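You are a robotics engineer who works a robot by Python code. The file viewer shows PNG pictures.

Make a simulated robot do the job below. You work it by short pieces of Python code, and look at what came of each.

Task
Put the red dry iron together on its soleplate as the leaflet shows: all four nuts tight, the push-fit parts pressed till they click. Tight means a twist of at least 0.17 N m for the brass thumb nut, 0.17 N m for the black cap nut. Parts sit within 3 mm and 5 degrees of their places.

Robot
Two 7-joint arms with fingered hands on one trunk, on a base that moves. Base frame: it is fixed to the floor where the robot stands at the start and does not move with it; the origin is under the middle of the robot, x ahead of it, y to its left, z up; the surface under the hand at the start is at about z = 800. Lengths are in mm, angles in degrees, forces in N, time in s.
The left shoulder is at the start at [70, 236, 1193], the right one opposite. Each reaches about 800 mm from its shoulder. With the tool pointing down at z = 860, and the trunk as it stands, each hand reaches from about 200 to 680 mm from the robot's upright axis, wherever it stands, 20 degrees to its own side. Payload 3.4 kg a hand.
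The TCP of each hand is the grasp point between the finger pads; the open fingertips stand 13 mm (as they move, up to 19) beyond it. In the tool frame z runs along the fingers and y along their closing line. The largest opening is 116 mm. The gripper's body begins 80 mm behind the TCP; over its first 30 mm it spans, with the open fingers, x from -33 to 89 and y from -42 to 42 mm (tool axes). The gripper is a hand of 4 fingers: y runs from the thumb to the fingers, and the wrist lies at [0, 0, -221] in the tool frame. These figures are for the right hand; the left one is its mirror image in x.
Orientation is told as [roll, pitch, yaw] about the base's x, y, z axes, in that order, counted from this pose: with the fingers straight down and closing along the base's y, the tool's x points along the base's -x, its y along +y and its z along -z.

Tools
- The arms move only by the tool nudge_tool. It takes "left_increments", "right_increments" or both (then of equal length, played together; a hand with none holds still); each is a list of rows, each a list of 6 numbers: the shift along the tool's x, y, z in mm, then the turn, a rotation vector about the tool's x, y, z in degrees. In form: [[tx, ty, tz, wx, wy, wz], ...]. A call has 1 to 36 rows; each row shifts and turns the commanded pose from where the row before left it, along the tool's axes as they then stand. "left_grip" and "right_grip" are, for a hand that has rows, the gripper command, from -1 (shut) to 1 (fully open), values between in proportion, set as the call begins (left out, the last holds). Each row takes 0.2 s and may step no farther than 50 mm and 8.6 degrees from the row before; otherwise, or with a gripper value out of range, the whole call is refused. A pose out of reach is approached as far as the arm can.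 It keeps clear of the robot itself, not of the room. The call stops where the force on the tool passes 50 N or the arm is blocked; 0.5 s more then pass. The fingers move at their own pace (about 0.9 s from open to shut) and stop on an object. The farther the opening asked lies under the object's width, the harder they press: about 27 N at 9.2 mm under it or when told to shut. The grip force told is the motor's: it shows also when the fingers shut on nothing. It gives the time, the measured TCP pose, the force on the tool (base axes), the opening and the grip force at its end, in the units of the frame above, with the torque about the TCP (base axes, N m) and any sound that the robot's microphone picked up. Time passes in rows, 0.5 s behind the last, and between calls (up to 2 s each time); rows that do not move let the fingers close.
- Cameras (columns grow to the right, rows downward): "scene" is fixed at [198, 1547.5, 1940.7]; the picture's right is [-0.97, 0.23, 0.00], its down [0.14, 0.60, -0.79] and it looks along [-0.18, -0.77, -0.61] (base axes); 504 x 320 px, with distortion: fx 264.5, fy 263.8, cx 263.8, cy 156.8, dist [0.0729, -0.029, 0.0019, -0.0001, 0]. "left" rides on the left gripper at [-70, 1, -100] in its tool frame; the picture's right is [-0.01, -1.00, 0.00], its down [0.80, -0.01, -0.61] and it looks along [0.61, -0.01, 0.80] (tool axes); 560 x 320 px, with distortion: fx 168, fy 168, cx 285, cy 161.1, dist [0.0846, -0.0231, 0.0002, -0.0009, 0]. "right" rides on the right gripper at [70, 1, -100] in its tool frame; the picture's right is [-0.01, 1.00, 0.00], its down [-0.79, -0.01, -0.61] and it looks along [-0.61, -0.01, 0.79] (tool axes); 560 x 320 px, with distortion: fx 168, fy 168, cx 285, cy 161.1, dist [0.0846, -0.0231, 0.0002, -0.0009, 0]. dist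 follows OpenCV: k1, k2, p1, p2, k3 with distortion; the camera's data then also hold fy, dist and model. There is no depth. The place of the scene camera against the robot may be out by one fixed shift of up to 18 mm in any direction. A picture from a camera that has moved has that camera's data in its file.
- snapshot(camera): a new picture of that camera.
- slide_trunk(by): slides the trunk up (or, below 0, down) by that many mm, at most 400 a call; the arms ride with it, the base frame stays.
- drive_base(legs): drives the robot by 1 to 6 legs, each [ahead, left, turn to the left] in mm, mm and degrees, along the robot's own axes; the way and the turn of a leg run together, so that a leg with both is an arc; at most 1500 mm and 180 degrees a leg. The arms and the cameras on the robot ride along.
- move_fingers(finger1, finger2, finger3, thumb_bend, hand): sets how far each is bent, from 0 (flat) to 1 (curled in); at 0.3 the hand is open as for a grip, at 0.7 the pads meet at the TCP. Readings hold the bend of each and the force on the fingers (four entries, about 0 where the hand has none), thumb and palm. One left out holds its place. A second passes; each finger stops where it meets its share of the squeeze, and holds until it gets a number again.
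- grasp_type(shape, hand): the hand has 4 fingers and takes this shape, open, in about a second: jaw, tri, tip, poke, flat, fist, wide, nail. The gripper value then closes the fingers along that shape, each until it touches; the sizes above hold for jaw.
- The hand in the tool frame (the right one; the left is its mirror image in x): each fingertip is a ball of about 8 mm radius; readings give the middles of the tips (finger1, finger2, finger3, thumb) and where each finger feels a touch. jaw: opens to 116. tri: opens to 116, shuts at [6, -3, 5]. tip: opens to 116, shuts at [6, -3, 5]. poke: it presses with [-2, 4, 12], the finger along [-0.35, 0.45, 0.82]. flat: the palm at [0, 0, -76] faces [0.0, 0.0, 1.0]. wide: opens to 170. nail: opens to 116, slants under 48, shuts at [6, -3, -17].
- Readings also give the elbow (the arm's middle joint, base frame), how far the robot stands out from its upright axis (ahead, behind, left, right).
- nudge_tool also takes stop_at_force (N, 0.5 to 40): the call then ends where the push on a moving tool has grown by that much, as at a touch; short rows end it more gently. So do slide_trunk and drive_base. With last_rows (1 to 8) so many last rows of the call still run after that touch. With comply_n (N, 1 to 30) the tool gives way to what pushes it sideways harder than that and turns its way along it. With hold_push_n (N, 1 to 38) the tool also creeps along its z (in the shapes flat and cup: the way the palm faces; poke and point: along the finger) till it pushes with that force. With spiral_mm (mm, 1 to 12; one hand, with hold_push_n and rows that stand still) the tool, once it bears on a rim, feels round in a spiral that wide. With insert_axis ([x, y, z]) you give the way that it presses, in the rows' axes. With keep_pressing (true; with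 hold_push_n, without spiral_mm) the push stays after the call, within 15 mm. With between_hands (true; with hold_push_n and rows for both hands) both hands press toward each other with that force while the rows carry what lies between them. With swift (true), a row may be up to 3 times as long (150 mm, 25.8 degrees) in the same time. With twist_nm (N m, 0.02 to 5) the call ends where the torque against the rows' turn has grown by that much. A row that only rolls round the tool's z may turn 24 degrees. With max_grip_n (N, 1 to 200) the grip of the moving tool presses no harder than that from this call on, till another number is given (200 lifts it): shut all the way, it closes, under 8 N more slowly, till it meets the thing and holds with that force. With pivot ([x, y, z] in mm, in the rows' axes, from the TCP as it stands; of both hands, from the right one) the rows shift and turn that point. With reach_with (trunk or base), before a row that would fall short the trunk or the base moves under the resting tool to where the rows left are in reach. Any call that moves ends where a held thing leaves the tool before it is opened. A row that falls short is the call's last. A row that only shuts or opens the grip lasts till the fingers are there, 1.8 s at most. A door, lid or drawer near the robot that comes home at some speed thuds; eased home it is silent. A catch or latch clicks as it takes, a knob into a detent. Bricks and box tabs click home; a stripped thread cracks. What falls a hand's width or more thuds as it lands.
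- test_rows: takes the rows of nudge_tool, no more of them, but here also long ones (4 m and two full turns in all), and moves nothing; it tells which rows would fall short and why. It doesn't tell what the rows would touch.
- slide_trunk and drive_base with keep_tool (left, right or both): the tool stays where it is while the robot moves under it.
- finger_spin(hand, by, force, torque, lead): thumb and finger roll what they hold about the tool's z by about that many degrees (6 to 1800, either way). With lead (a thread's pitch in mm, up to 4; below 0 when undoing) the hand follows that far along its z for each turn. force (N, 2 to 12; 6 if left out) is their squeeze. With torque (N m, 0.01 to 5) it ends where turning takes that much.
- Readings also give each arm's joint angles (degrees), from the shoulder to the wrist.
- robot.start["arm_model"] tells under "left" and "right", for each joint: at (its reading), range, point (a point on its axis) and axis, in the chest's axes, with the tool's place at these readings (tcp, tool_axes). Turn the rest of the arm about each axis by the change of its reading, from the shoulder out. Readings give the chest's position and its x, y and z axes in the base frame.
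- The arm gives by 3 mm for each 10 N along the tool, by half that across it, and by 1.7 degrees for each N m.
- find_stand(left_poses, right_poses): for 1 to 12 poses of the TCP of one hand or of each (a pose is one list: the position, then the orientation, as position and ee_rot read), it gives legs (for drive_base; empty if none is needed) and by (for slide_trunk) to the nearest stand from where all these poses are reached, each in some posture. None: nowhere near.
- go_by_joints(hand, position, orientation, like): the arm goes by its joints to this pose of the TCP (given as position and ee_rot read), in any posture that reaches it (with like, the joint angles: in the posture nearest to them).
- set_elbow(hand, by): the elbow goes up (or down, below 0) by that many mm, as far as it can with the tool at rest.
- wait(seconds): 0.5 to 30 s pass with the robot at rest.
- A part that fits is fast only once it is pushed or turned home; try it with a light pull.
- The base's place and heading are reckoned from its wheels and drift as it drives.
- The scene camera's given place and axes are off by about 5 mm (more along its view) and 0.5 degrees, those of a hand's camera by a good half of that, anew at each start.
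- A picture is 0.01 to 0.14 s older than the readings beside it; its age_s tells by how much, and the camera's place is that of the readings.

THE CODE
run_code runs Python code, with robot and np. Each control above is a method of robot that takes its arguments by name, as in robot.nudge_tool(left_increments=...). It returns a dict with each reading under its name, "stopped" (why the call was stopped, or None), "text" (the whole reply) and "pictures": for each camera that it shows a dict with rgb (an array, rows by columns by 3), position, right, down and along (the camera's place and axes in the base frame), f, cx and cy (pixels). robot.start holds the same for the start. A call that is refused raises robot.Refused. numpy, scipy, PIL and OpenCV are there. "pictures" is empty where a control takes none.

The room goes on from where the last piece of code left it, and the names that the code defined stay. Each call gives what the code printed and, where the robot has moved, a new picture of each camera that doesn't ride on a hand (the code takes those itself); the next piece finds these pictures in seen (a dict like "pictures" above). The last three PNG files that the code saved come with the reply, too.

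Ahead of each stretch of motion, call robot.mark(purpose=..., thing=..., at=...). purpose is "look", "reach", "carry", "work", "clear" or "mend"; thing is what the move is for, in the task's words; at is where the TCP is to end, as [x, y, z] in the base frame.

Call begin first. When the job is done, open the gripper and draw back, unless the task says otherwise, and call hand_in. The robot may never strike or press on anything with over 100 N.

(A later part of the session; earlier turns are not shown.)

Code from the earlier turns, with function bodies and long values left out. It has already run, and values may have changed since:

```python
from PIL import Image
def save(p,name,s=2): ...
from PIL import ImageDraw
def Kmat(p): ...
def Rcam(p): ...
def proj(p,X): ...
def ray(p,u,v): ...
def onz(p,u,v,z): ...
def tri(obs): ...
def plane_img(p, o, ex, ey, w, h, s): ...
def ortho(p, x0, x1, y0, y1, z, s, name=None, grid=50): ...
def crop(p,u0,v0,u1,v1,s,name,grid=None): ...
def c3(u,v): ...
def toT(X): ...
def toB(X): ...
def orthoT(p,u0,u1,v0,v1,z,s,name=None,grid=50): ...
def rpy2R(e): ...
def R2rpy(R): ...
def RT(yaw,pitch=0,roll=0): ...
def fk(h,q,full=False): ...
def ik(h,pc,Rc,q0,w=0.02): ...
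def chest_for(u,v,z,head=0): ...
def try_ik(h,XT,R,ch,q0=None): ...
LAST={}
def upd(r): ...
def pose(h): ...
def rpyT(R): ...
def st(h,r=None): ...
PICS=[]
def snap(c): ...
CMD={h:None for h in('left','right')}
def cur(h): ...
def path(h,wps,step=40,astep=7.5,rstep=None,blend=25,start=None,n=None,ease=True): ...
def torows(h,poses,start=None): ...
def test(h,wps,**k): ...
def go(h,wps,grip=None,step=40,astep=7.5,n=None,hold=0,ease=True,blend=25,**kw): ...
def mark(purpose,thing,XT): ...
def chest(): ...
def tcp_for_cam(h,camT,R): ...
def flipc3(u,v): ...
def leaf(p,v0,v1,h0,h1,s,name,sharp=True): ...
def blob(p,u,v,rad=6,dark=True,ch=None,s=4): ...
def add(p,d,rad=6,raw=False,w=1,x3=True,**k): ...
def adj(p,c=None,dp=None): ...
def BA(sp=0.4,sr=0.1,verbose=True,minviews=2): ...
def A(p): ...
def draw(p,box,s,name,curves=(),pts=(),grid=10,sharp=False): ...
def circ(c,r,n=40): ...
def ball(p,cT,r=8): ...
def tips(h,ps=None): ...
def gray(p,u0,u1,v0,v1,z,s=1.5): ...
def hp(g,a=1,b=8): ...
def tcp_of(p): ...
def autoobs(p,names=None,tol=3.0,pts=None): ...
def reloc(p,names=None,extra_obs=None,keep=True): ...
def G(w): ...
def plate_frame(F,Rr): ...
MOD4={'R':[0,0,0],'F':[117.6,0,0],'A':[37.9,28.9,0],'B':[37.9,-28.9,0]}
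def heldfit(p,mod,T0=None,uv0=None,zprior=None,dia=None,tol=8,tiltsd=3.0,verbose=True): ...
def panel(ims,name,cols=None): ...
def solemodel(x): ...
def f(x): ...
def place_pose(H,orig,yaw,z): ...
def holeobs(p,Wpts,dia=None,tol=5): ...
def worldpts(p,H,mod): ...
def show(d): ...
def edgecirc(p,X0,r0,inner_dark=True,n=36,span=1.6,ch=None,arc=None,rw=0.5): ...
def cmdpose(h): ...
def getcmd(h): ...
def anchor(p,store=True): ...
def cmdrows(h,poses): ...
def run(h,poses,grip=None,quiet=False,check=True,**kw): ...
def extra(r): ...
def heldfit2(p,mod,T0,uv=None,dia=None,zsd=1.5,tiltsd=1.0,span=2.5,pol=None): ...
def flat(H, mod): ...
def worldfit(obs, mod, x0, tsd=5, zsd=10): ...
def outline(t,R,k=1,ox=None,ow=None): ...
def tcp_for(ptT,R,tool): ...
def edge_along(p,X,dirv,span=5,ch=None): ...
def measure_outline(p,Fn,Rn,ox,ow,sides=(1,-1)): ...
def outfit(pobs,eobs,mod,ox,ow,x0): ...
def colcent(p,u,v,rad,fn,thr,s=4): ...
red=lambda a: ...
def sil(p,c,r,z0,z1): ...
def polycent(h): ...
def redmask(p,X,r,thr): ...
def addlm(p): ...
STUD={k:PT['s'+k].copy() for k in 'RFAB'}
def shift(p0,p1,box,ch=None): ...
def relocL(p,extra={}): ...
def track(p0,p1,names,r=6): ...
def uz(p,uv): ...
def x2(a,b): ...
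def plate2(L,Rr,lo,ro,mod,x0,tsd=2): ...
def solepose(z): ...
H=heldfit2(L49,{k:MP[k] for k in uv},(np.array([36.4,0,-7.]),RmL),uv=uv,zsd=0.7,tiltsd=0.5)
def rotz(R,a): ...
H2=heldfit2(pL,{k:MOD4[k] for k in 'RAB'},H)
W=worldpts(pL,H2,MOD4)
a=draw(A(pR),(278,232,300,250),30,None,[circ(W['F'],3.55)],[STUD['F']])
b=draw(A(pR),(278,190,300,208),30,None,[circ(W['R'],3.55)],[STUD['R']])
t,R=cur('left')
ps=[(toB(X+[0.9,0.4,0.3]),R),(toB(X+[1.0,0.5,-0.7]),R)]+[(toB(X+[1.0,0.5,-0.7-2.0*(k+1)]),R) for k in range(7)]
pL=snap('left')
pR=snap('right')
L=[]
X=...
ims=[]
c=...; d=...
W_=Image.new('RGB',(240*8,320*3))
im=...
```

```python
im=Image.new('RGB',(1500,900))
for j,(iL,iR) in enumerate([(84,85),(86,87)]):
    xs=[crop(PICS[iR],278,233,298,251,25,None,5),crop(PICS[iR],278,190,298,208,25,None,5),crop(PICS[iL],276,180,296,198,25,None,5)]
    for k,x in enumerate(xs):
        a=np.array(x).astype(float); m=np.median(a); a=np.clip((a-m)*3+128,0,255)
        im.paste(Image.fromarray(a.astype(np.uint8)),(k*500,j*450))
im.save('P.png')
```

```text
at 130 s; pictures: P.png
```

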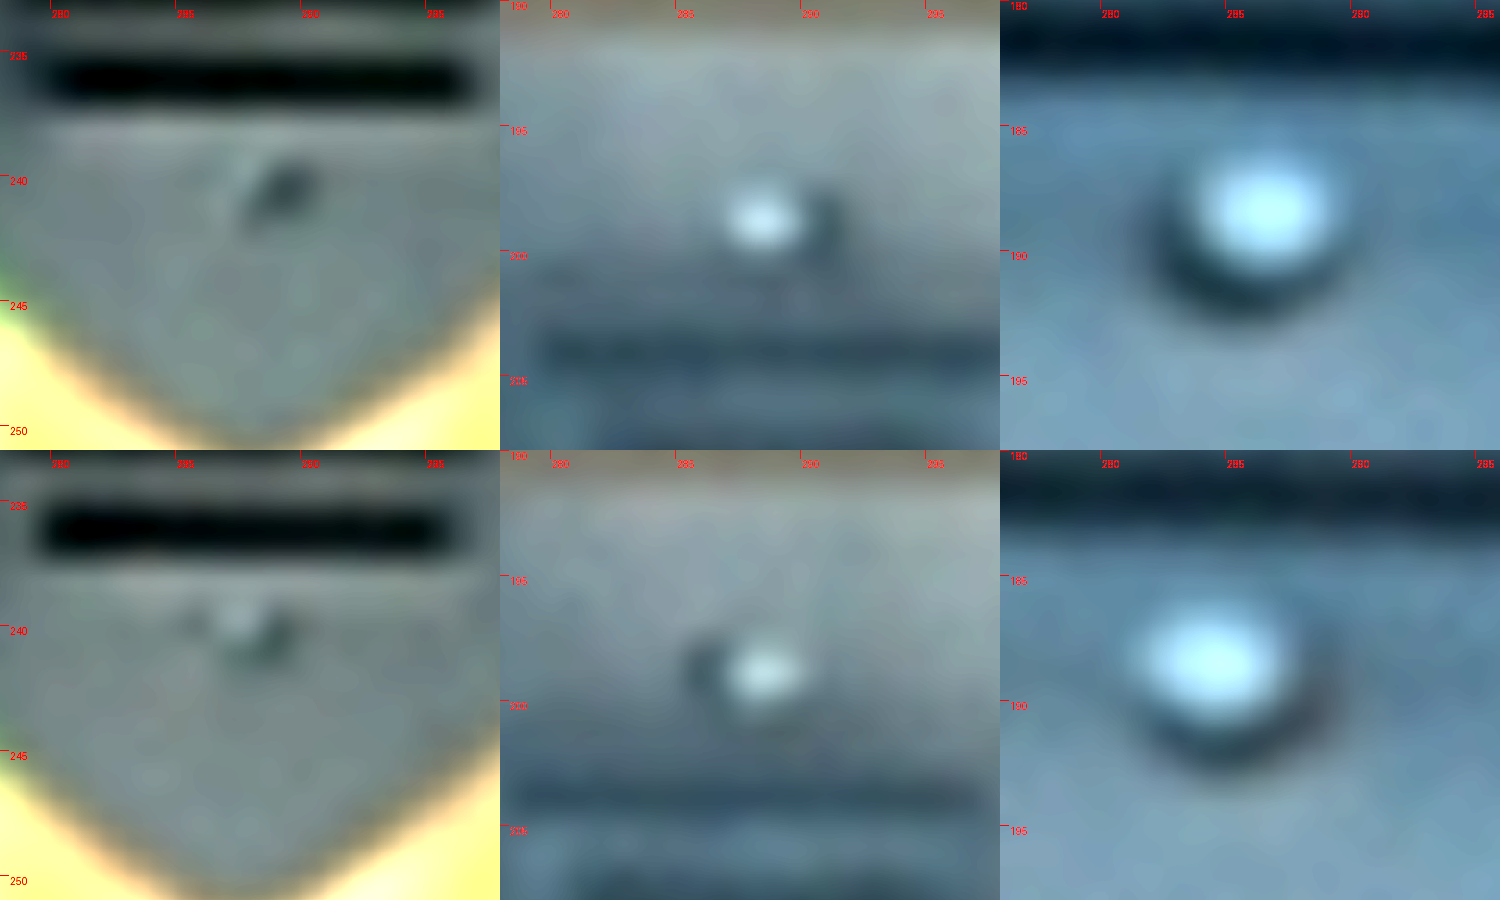

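```python
t,R=cur('left'); X=toT(t)
R2=rotz(R,-0.4)
d=np.array([-0.45,0.1,0])
ps=[(toB(X+d+[0,0,0.3]),R2),(toB(X+d+[0,0,-0.5]),R2)]+[(toB(X+d+[0,0,-0.5-2.0*(k+1)]),R2) for k in range(7)]
r=run('left',ps,stop_at_force=8)
pL=snap('left'); pR=snap('right')
def holes3(pL,pR,name='P.png'):
    im=Image.new('RGB',(1500,450))
    xs=[crop(pR,278,230,298,248,25,None,5),crop(pR,278,187,298,205,25,None,5),crop(pL,276,180,296,198,25,None,5)]
    for k,x in enumerate(xs):
        a=np.array(x).astype(float); m=np.median(a); a=np.clip((a-m)*3+128,0,255)
        im.paste(Image.fromarray(a.astype(np.uint8)),(k*500,0))
    im.save(name)
holes3(pL,pR); crop(pR,230,150,350,270,8,'R.png',20)
```

```text
left t 131.5 T [538.2 159.9 871.5] rpyT [ 0.5 -0.4 89.6] F [ 0.5  0.7 -3.8] Tq [0.05, -0.02, 0.01] w 92.3 ff 20.0 [20.0, 20.0, 18.8, 0.0, 21.4, 0.0] q [68.0, 9.0, -91.0, 109.0, -112.0, 93.0, 100.0] stopped stopped in row 5 (left hand): the force on the tool changed by as much as was asked; the commanded pose now lies on the row's line, as far along as the tool got
at 132 s; pictures: scene, P.png, R.png
```

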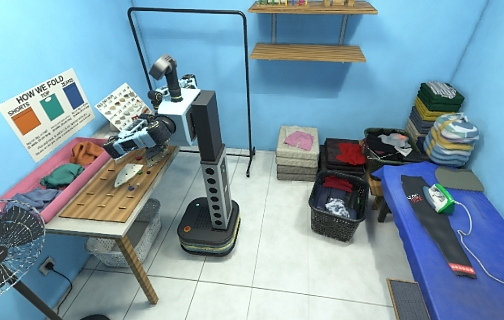

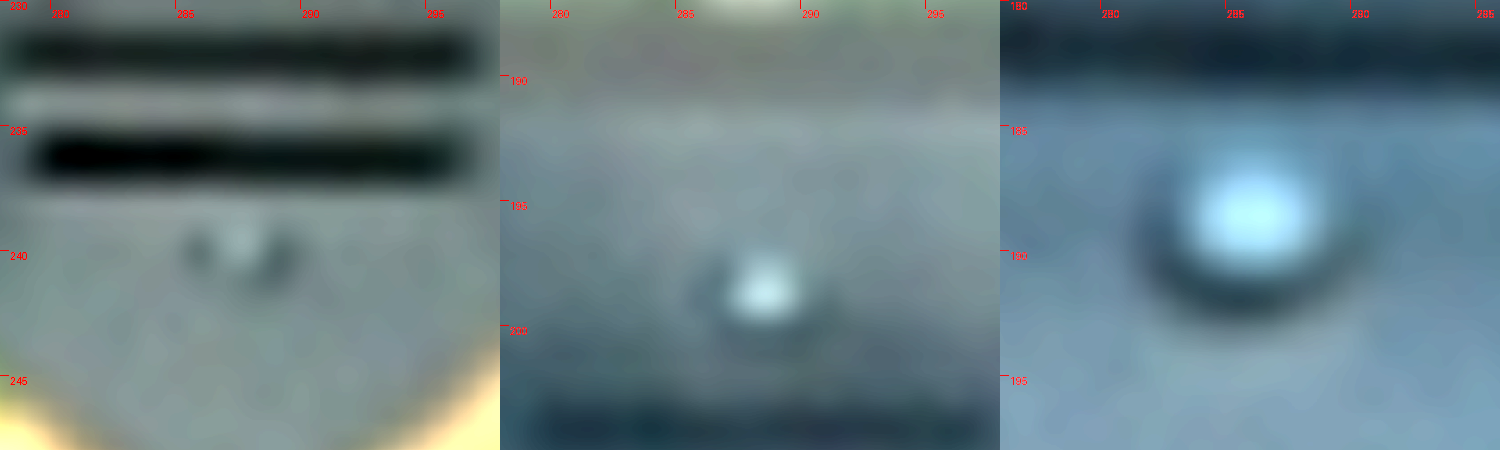

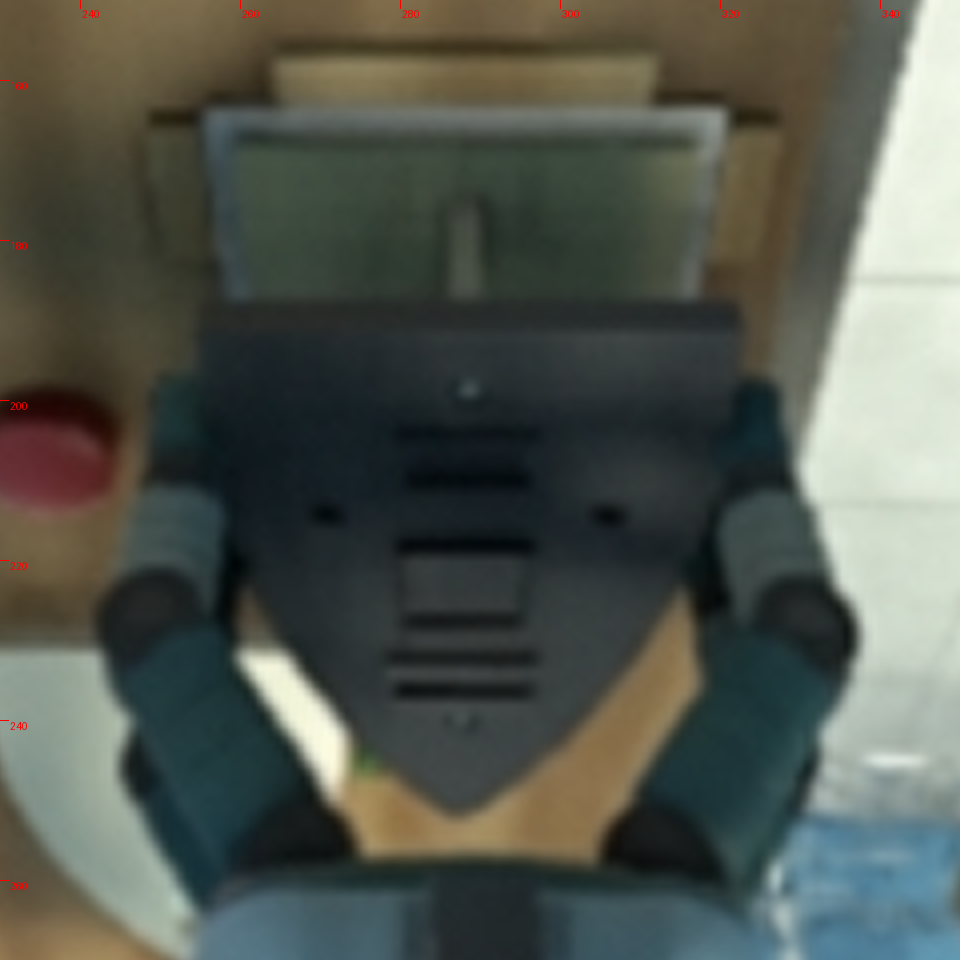

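```python
r=upd(robot.nudge_tool(left_increments=[[0]*6]*6,hold_push_n=5,spiral_mm=1.5)); CMD['left']=None
st('left'); extra(r)
pL=snap('left'); pR=snap('right')
crop(pL,180,40,400,240,5,'L.png',20); crop(pR,230,140,350,260,8,'R.png',20)
```

```text
left t 135.9 T [538.3 160.6 859.2] rpyT [-0.1  6.  89.5] F [-0.1 -0.  -7.8] Tq [0.15, 0.01, -0.03] w 92.3 ff 20.1 [20.0, 20.5, 18.8, 0.0, 21.5, 0.1] q [66.0, 15.0, -92.0, 113.0, -116.0, 86.0, 98.0] stopped stopped in row 6 (left hand): it sank and bears again, or is held from two sides; the commanded pose is now the measured one
  | the left tool went since the first touch: [0.1, 0.9, -13.7]
at 136 s; pictures: scene, L.png, R.png
```

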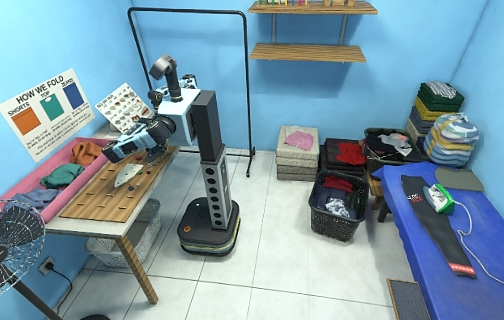

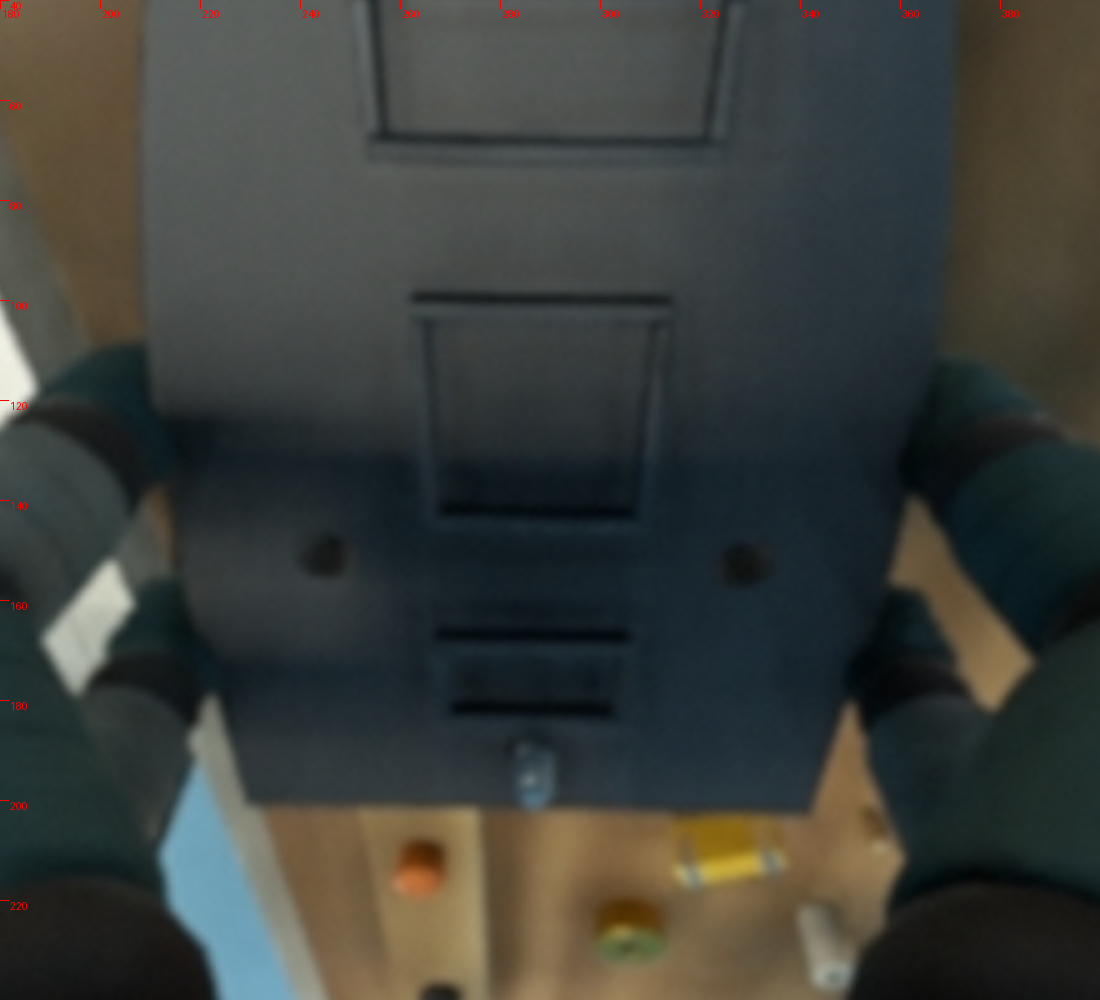

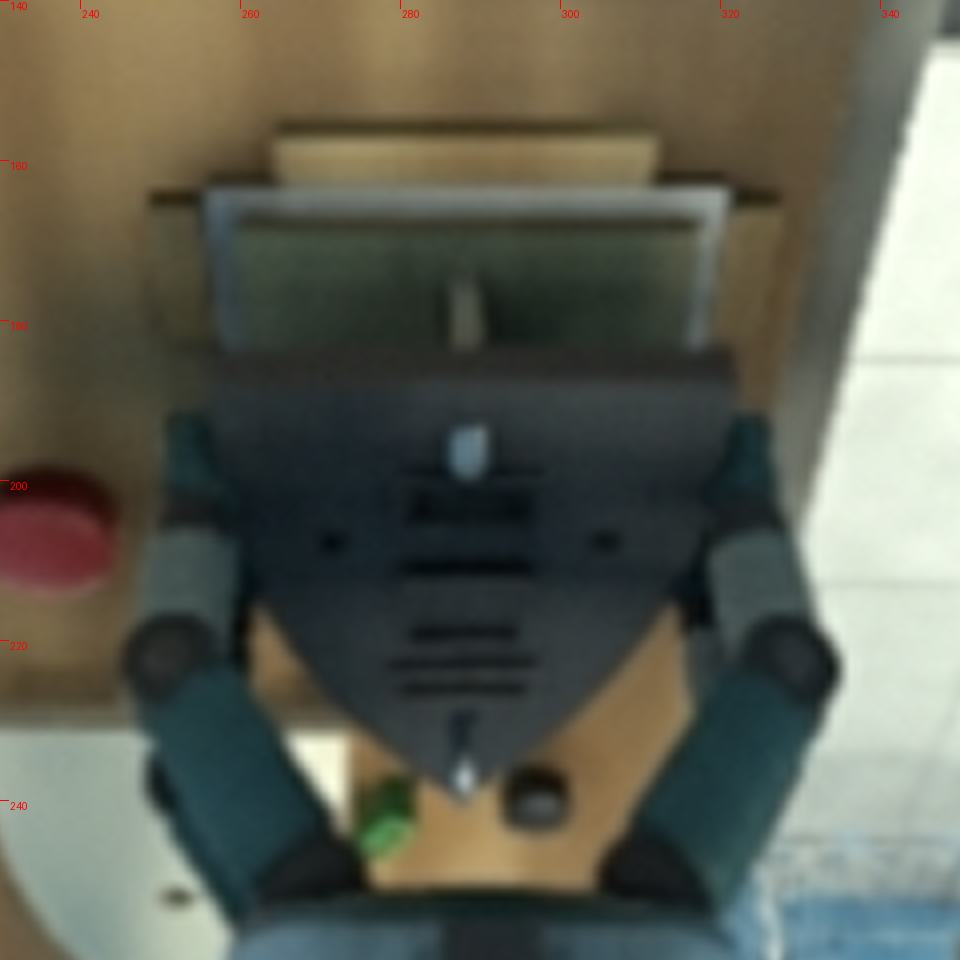

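```python
relocL(pL); anchor(pL,store=False)
W=worldpts(pL,H,MOD4); print({k:np.round(v,1).tolist() for k,v in W.items()})
t,R=cur('left')
Xn,Rn=place_pose(H,(539.2,124.5),-0.35,W['F'][2]-1)
print(Xn,rpyT(Rn))
Xn2,_=place_pose(H,(539.2,124.5),-0.35,848.0)
ps=path('left',[(Xn,Rn)],n=5,ease=False)+[(toB(Xn+(Xn2-Xn)*(k+1)/3),Rn) for k in range(3)]
for q,Q in ps: print(np.round(toT(q),1),np.round(rpyT(Q),1), np.round(toT(q+Q@(H[0]+H[1]@np.array([117.6,0,0]))),1))
```

```text
reloc 90 [-0.7  0.4 -0.8] [0.08, -0.0, -0.06] {'cR': 0.0, 'lamp': 0.3}
anchor left [539.3 161.2 858.7] [-0.17, 5.85, 89.56] | vs plan None | vs reading [ 1.   0.6 -0.5] | cmd-act [-0.2 -0.5  0.7] [-0.64, -0.1, -0.02]
{'R': [538.7, 125.7, 869.3], 'F': [540.6, 242.6, 856.9], 'A': [510.4, 163.8, 865.2], 'B': [568.2, 162.9, 865.4]}
[539.4 160.9 849.1] [-0.  -0.2 90.2]
[539.3 161.2 856.8] [-0.1  4.6 89.7] [540.5 242.6 856.7]
[539.3 161.1 854.9] [-0.1  3.4 89.8] [540.3 242.5 856.5]
[539.4 161.  852.9] [-0.1  2.2 89.9] [540.2 242.4 856.3]
[539.4 161.  851. ] [-0.1  1.  90. ] [540.1 242.3 856.1]
[539.4 160.9 849.1] [-0.  -0.2 90.2] [539.9 242.1 855.9]
[539.4 160.9 846.5] [-0.  -0.2 90.2] [539.9 242.1 853.3]
[539.4 160.9 843.8] [-0.  -0.2 90.2] [539.9 242.1 850.6]
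[539.4 160.9 841.2] [-0.  -0.2 90.2] [539.9 242.1 848. ]
at 136 s; pictures: scene
```

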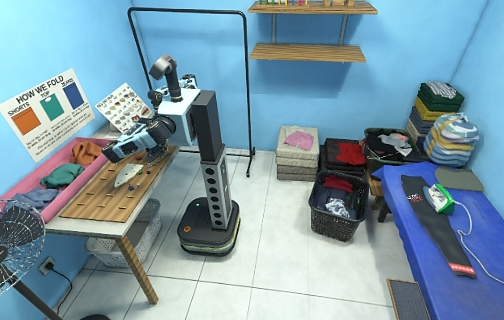

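```python
Xn,Rn=place_pose(H,(539.0,124.8),-0.65,W['F'][2]-1)
Xn2,_=place_pose(H,(539.0,124.8),-0.65,841.0)
ps=path('left',[(Xn,Rn)],n=5,ease=False)+[(toB(Xn+(Xn2-Xn)*(k+1)/6),Rn) for k in range(6)]
print(Xn2)
r=run('left',ps,stop_at_force=9)
pL=snap('left'); pR=snap('right')
crop(pL,180,40,400,240,5,'L.png',20); crop(pR,230,140,350,260,8,'R.png',20)
```

```text
[539.4 161.2 834.2]
left t 138.5 T [538.6 160.7 835. ] rpyT [-0.1  0.7 89.7] F [ 0.7 -0.1 -5.8] Tq [-0.07, 0.02, 0.02] w 92.7 ff 20.3 [20.1, 19.7, 18.4, 0.1, 21.4, 0.0] q [65.0, 10.0, -95.0, 108.0, -116.0, 88.0, 98.0] stopped None
at 138 s; pictures: scene, L.png, R.png
```

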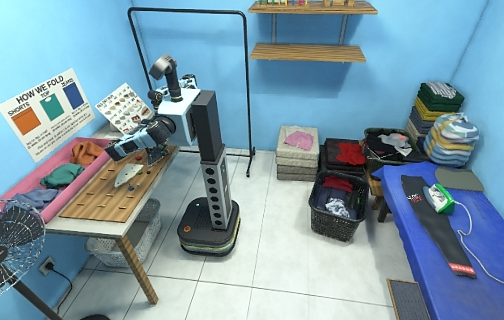

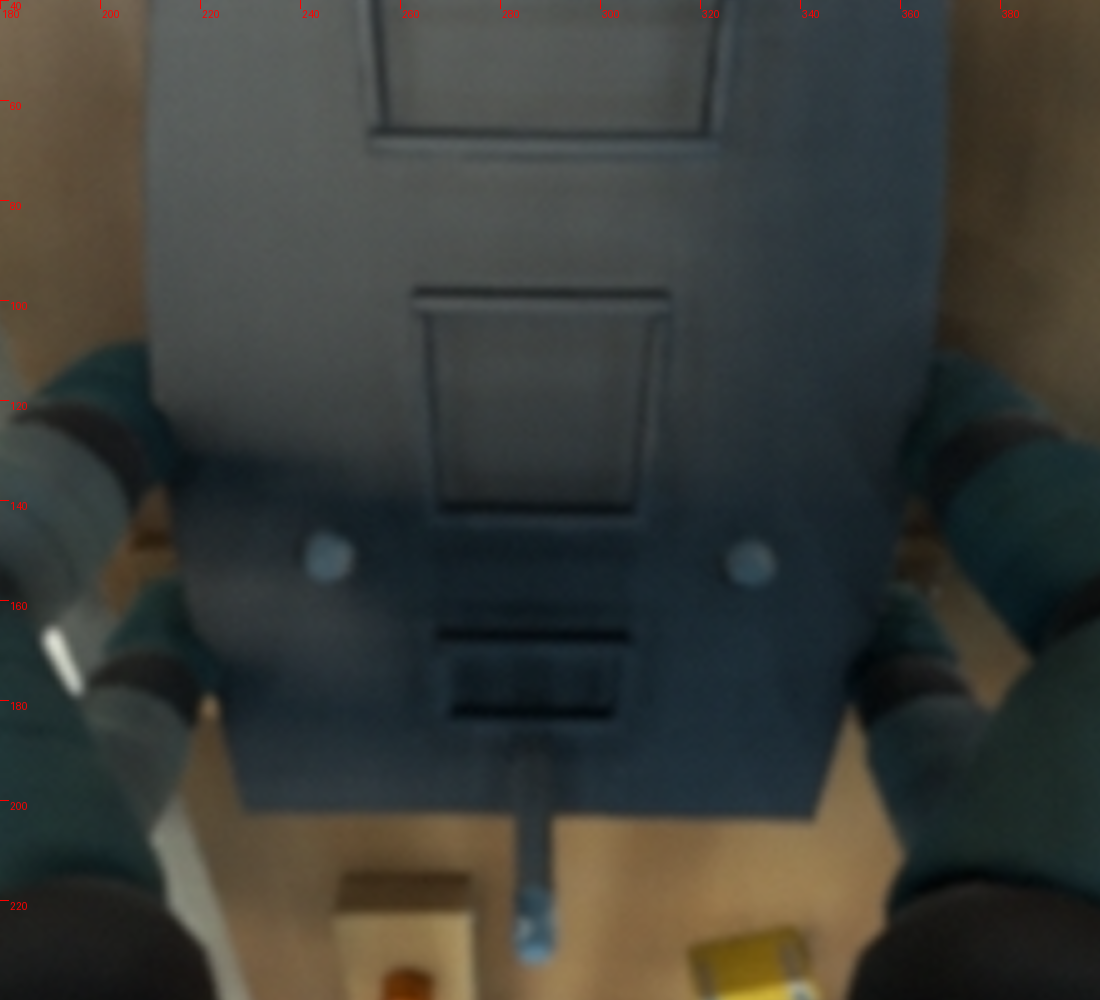

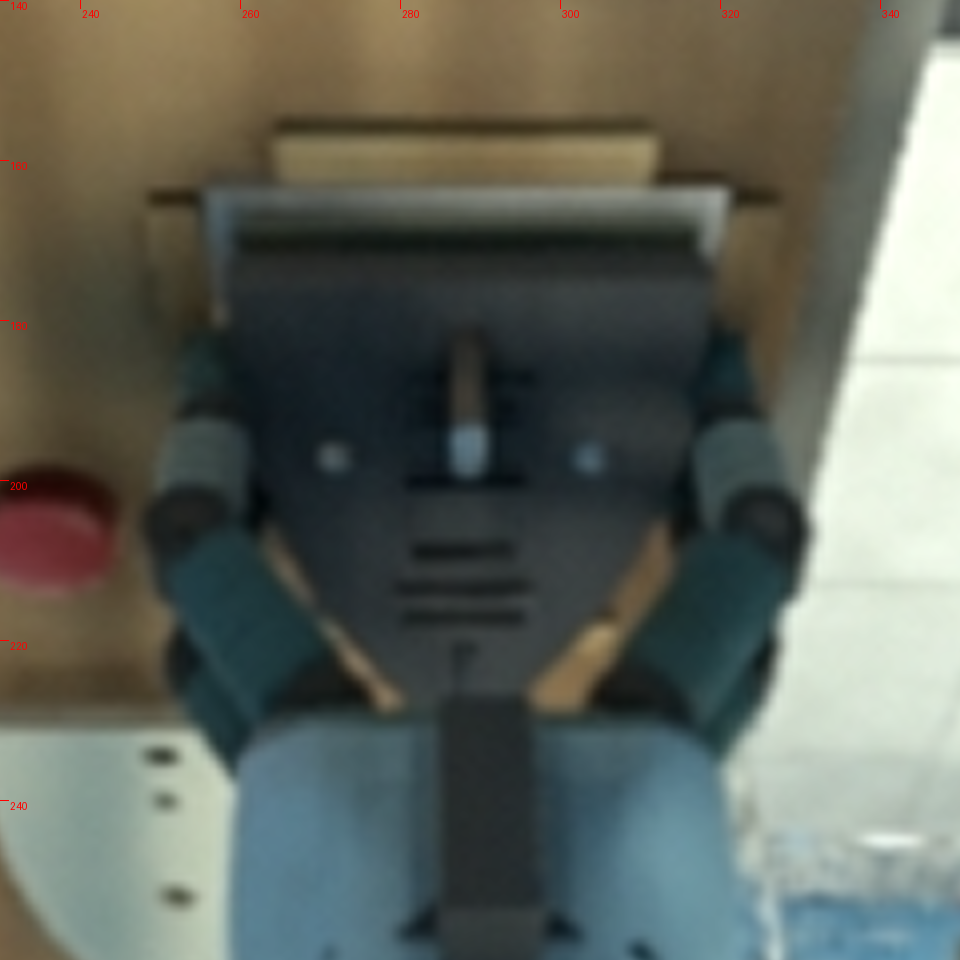

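```python
t,R=cur('left'); X=toT(t)
ps=[(toB(X+[0,0,-1.3*(k+1)]),R) for k in range(6)]
r=run('left',ps,stop_at_force=5)
print(LAST['left_touches'] if 'left_touches' in LAST else [k for k in LAST if k.startswith('left')])
```

```text
left t 139.6 T [539.  160.9 834.7] rpyT [-0.1  0.6 89.7] F [ 0.7  0.8 -2.6] Tq [-0.09, 0.01, -0.07] w 88.6 ff 19.8 [20.1, 20.3, 19.7, 0.0, 20.8, 0.0] q [65.0, 10.0, -95.0, 107.0, -116.0, 88.0, 98.0] stopped stopped in row 3 (left hand): the force on the tool changed by as much as was asked; the commanded pose now lies on the row's line, as far along as the tool got
['left_position', 'left_ee_rot', 'left_force', 'left_torque', 'left_grip_width', 'left_finger_force', 'left_shape', 'left_bend', 'left_finger forces', 'left_fingertips', 'left_joint angles', 'left_elbow', "left joints allow a turn about the tool's z of", 'left_mean force', 'left_touch', 'left hand out of reach, approached as far as the arm can']
at 140 s; pictures: scene
```

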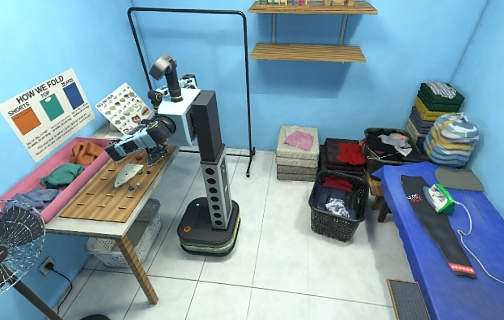

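```python
t,R=cur('left'); X=toT(t)
mark('clear','pressure plate',[562,372,930])
ps=[(toB(X+[0,0,0.8]),R)]*3
run('left',ps,grip=G(108),max_grip_n=20)
pL0=snap('left')
go('left',[(X+[0,0,30],R,15),(X+[2,25,75],R),([562,372,930],RT(90))],step=45)
pL=snap('left'); pR=snap('right')
save(pL,'L.png',3); crop(pR,230,140,350,260,8,'R.png',20); crop(pL0,180,40,400,240,5,'P.png',20)
```

```text
left t 141.0 T [538.7 160.9 835.1] rpyT [-0.1  0.5 89.7] F [-0.8  0.5 -0.5] Tq [-0.02, -0.02, 0.0] w 108.2 ff 0.1 [0.0, 0.0, 0.0, 0.0, 0.0, 0.0] q [65.0, 10.0, -95.0, 107.0, -116.0, 88.0, 98.0] stopped None
left t 143.3 T [563.8 372.9 929.2] rpyT [-0.2 -0.1 89.8] F [-0.2  0.7 -0.2] Tq [0.01, -0.04, 0.02] w 108.2 ff 0.1 [0.0, 0.0, 0.0, 0.0, 0.0, 0.1] q [71.0, 58.0, -80.0, 137.0, -102.0, 93.0, 78.0] stopped None
at 143 s; pictures: scene, L.png, R.png, P.png
```

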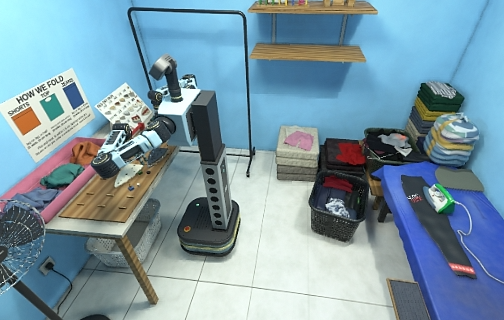

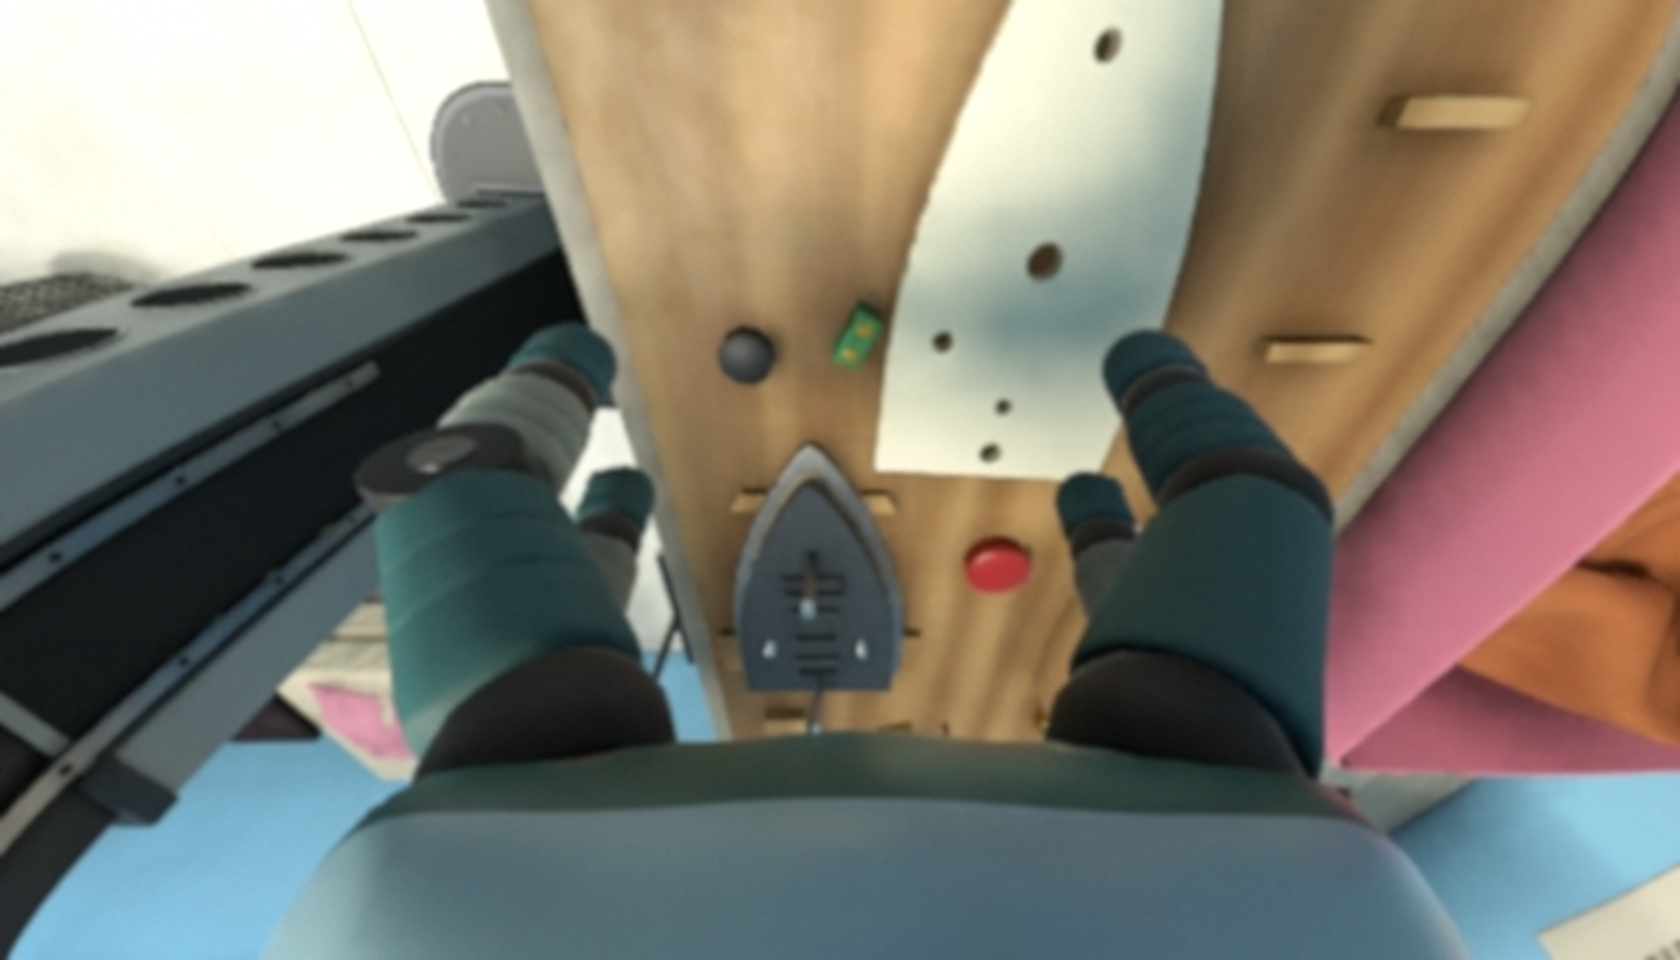

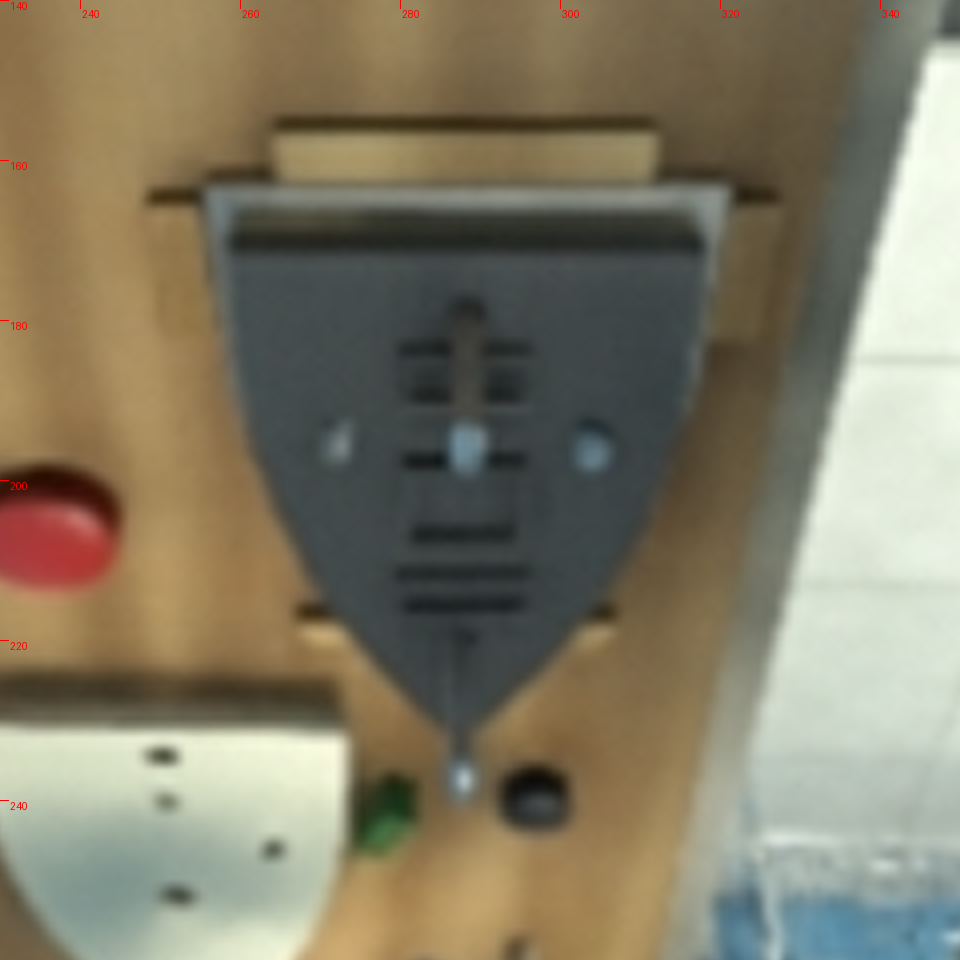

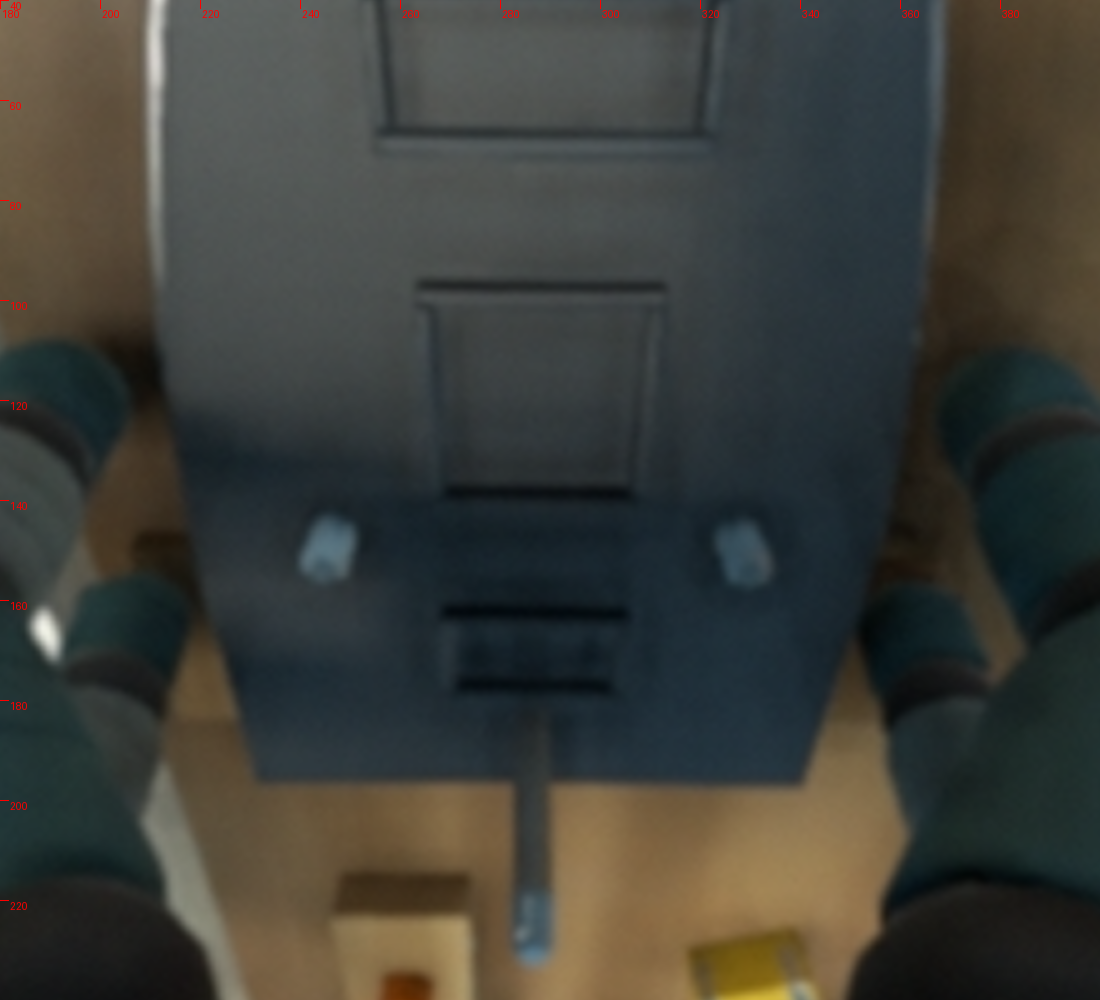

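```python
pprev=PICS[92]; print(pprev['cam'],pL0['id'],pL['id'],pR['id'])
relocL(pprev); relocL(pL0); relocL(pL); relocL(pR)
zt=worldpts(pprev,H,MOD4); print({k:np.round(v,1).tolist() for k,v in zt.items()})
f5=lambda x,y:(180+x/5,40+y/5)
# rear corners & pocket corners, held picture vs released picture
held={'c1':f5(243,810),'c2':f5(816,817),'m1':f5(412,293),'m2':f5(670,296),'f1':f5(370,131),'f2':f5(718,133)}
rel={'c1':f5(256,781),'c2':f5(803,785),'m1':f5(417,285),'m2':f5(665,287),'f1':f5(377,131),'f2':f5(714,133)}
for k in held:
    z0=zt['A'][2]+(2.5 if k[0]!='c' else 0)
    a=toT(onz(A(pprev),held[k],z0)) if True else None
    out=[]
    for dz in (4,5,6,7,8):
        b=toT(onz(A(pL0),rel[k],z0-dz)); out.append(np.round((b-a)[:2],1).tolist())
    print(k,np.round(a,1),out)
```

```text
left 94 95 96
reloc 92 [-1.4  0.7  0.6] [0.01, 0.02, -0.11] {'dial': 0.0, 'lamp': 0.5}
reloc 94 [-0.8 -0.2  0.2] [0.0, 0.01, -0.09] {'dial': 0.0, 'lamp': 0.2}
reloc 95 [ 0.2  0.1 -0.1] [0.01, -0.02, 0.02] {'dial': 0.1}
reloc 96 [-0.1 -0.2 -0.6] [-0.03, 0.07, 0.0] {'spR': 0.2, 'nut2': 0.1, 'nut1': 0.2, 'dial': 0.1}
{'R': [538.7, 124.7, 842.9], 'F': [540.3, 242.2, 841.2], 'A': [510.3, 162.9, 842.3], 'B': [568.1, 162.1, 842.4]}
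Traceback (most recent call last):
  File "code96", line 10, in <module>
    a=toT(onz(A(pprev),held[k],z0)) if True else None
          ~~~^^^^^^^^^^^^^^^^^^^^^
TypeError: onz() missing 1 required positional argument: 'z'
at 143 s; pictures: none, as the robot has not moved
```

```python
for k in held:
    z0=zt['A'][2]+(2.5 if k[0]!='c' else 0)
    a=toT(onz(A(pprev),*held[k],z0))
    out=[]
    for dz in (4,5,6,7,8):
        b=toT(onz(A(pL0),*rel[k],z0-dz)); out.append(np.round((b-a)[:2],1).tolist())
    print(k,np.round(a,1),out)
```

```text
c1 [489.2 108.4 842.3] [[1.6, 2.9], [1.2, 1.8], [0.7, 0.6], [0.2, -0.6], [-0.3, -1.8]]
c2 [589.7 107.  842.3] [[-2.0, 3.8], [-1.5, 2.6], [-1.0, 1.4], [-0.5, 0.2], [0.0, -1.0]]
m1 [525.9 198.7 844.8] [[-0.1, -0.5], [-0.2, -0.8], [-0.3, -1.1], [-0.4, -1.4], [-0.5, -1.7]]
m2 [553.5 198.5 844.8] [[-0.0, -0.4], [0.1, -0.7], [0.3, -1.0], [0.5, -1.3], [0.6, -1.6]]
f1 [523.2 213.5 844.8] [[-0.1, -0.6], [-0.3, -0.8], [-0.4, -0.9], [-0.6, -1.1], [-0.7, -1.3]]
f2 [556.3 213.5 844.8] [[0.4, -0.6], [0.6, -0.8], [0.8, -0.9], [1.0, -1.1], [1.2, -1.3]]
at 143 s; pictures: none, as the robot has not moved
```

```python
def views(X,half,n=12,cams=('left','right'),ids=None,name='P.png',size=300,maxd=600,curves=(),pts=(),gain=1):
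    L=[]; Xb=toB(X)
    for p in PICS:
        if p.get('cam') in cams and (ids is None or p['id'] in ids):
            q=A(p); d=np.linalg.norm(np.array(q['position'])-Xb); uv=proj(q,Xb)
            if not np.isnan(uv).any() and 5<uv[0]<555 and 5<uv[1]<250 and d<maxd:
                if ids is None and any(np.linalg.norm(np.array(q['position'])-np.array(PICS[o[1]]['position']))<15 for o in L): continue
                L.append((d,p['id'],uv))
    L.sort(key=lambda x:x[0]); ims=[]
    for d,i,uv in L[:n]:
        hp=half*168/d*1.2
        im=draw(A(PICS[i]),np.array([uv[0]-hp,uv[1]-hp,uv[0]+hp,uv[1]+hp]),size/2/hp,None,curves,pts,grid=5)
        if gain!=1: im=Image.fromarray(np.clip(np.array(im).astype(float)*gain,0,255).astype(np.uint8))
        ImageDraw.Draw(im).text((2,size-14),f"{i}{PICS[i]['cam']} d{d:.0f} from {toT(PICS[i]['position']).round()}",fill=(255,255,0)); ims.append(im)
    panel(ims,name,cols=min(len(ims),max(1,1800//size)))
views([573.2,-38.3,822],22,12,name='P.png')
views([718.7,42.8,822],22,12,name='Q.png')
```

```text
at 143 s; pictures: P.png, Q.png
```

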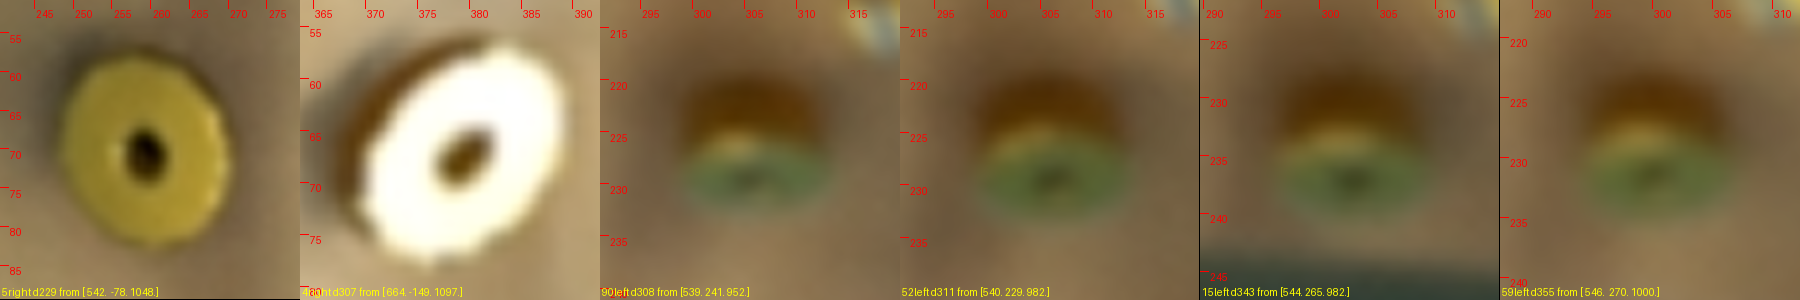

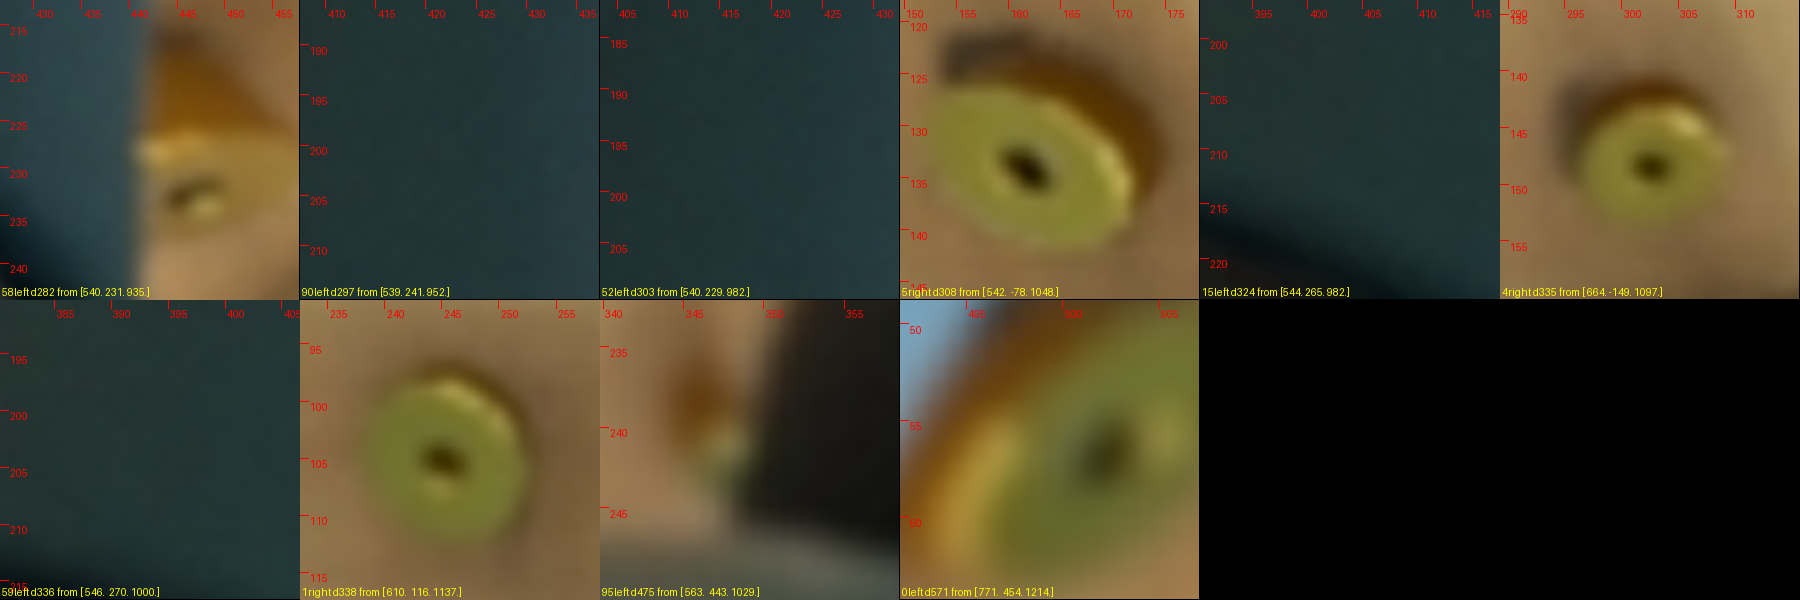

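```python
mark('reach','brass thumb nut',[573,-38,826])
c=CMD['right']
r=upd(robot.grasp_type(shape='tip',hand='right'))
print(r['text'])
pR=snap('right'); save(pR,'R.png',3)
cyl=lambda c,r,z0,z1:[circ([c[0],c[1],z0],r),circ([c[0],c[1],z1],r)]
views([573.2,-38.3,822],22,ids=[5,4,90,52,96],name='P.png',size=360,curves=cyl((573.2,-38.3),12,812,827))
```

```text
clock: 144.2
left_position: [658.3, 153.6, 928.2]
left_ee_rot: [-0.1, -0.2, 69.4]
left_force: [0.0, 0.8, 0.3]
left_torque: [0.0, 0.03, 0.04]
left_grip_width: 108.2
left_finger_force: 0.1
left_shape: jaw
left_bend: [0.33, 0.33, 0.33, 0.32]
left_finger forces: [0.0, 0.0, 0.0, 0.1, 0.0, 0.0]
left_fingertips: [[-18.7, 61.8, 5.5], [19.3, 62.3, 3.6], [18.9, -61.1, 3.0], [-18.6, -62.4, 5.3]]
left_joint angles: [70.9, 57.9, -80.6, 137.3, -102.3, 92.8, 78.1]
left_elbow: [672.5, 462.8, 1142.0]
right_position: [507.6, -198.2, 949.1]
right_ee_rot: [-0.1, -0.1, 69.7]
right_force: [0.2, 0.6, -1.4]
right_torque: [-0.01, 0.01, -0.01]
right_grip_width: 116.0
right_finger_force: 0.1
right_shape: tip
right_bend: [0.28, 0.28, 0.28, 0.27]
right_finger forces: [0.0, 0.0, 0.0, 0.0, 0.0, 0.0]
right_fingertips: [[18.9, 67.1, 4.6], [-19.5, 66.7, 4.5], [-19.8, -66.8, 4.0], [18.6, -67.4, 5.0]]
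right_joint angles: [68.8, 74.6, -73.7, 143.9, -96.8, 91.8, 68.2]
right_elbow: [276.5, -403.0, 1166.5]
trunk travel left (down, up): [-700.0, 240.0]
robot x, y, heading: [295.3, 114.3, -20.4]
stands out: [396.0, 263.0, 517.0, 555.0]
chest position: [299.7, 114.7, 1193.0]
chest axes: [[0.9366, -0.3503, -0.0019], [0.3503, 0.9366, 0.0002], [0.0017, -0.0009, 1.0]]
at 144 s; pictures: scene, R.png, P.png
```

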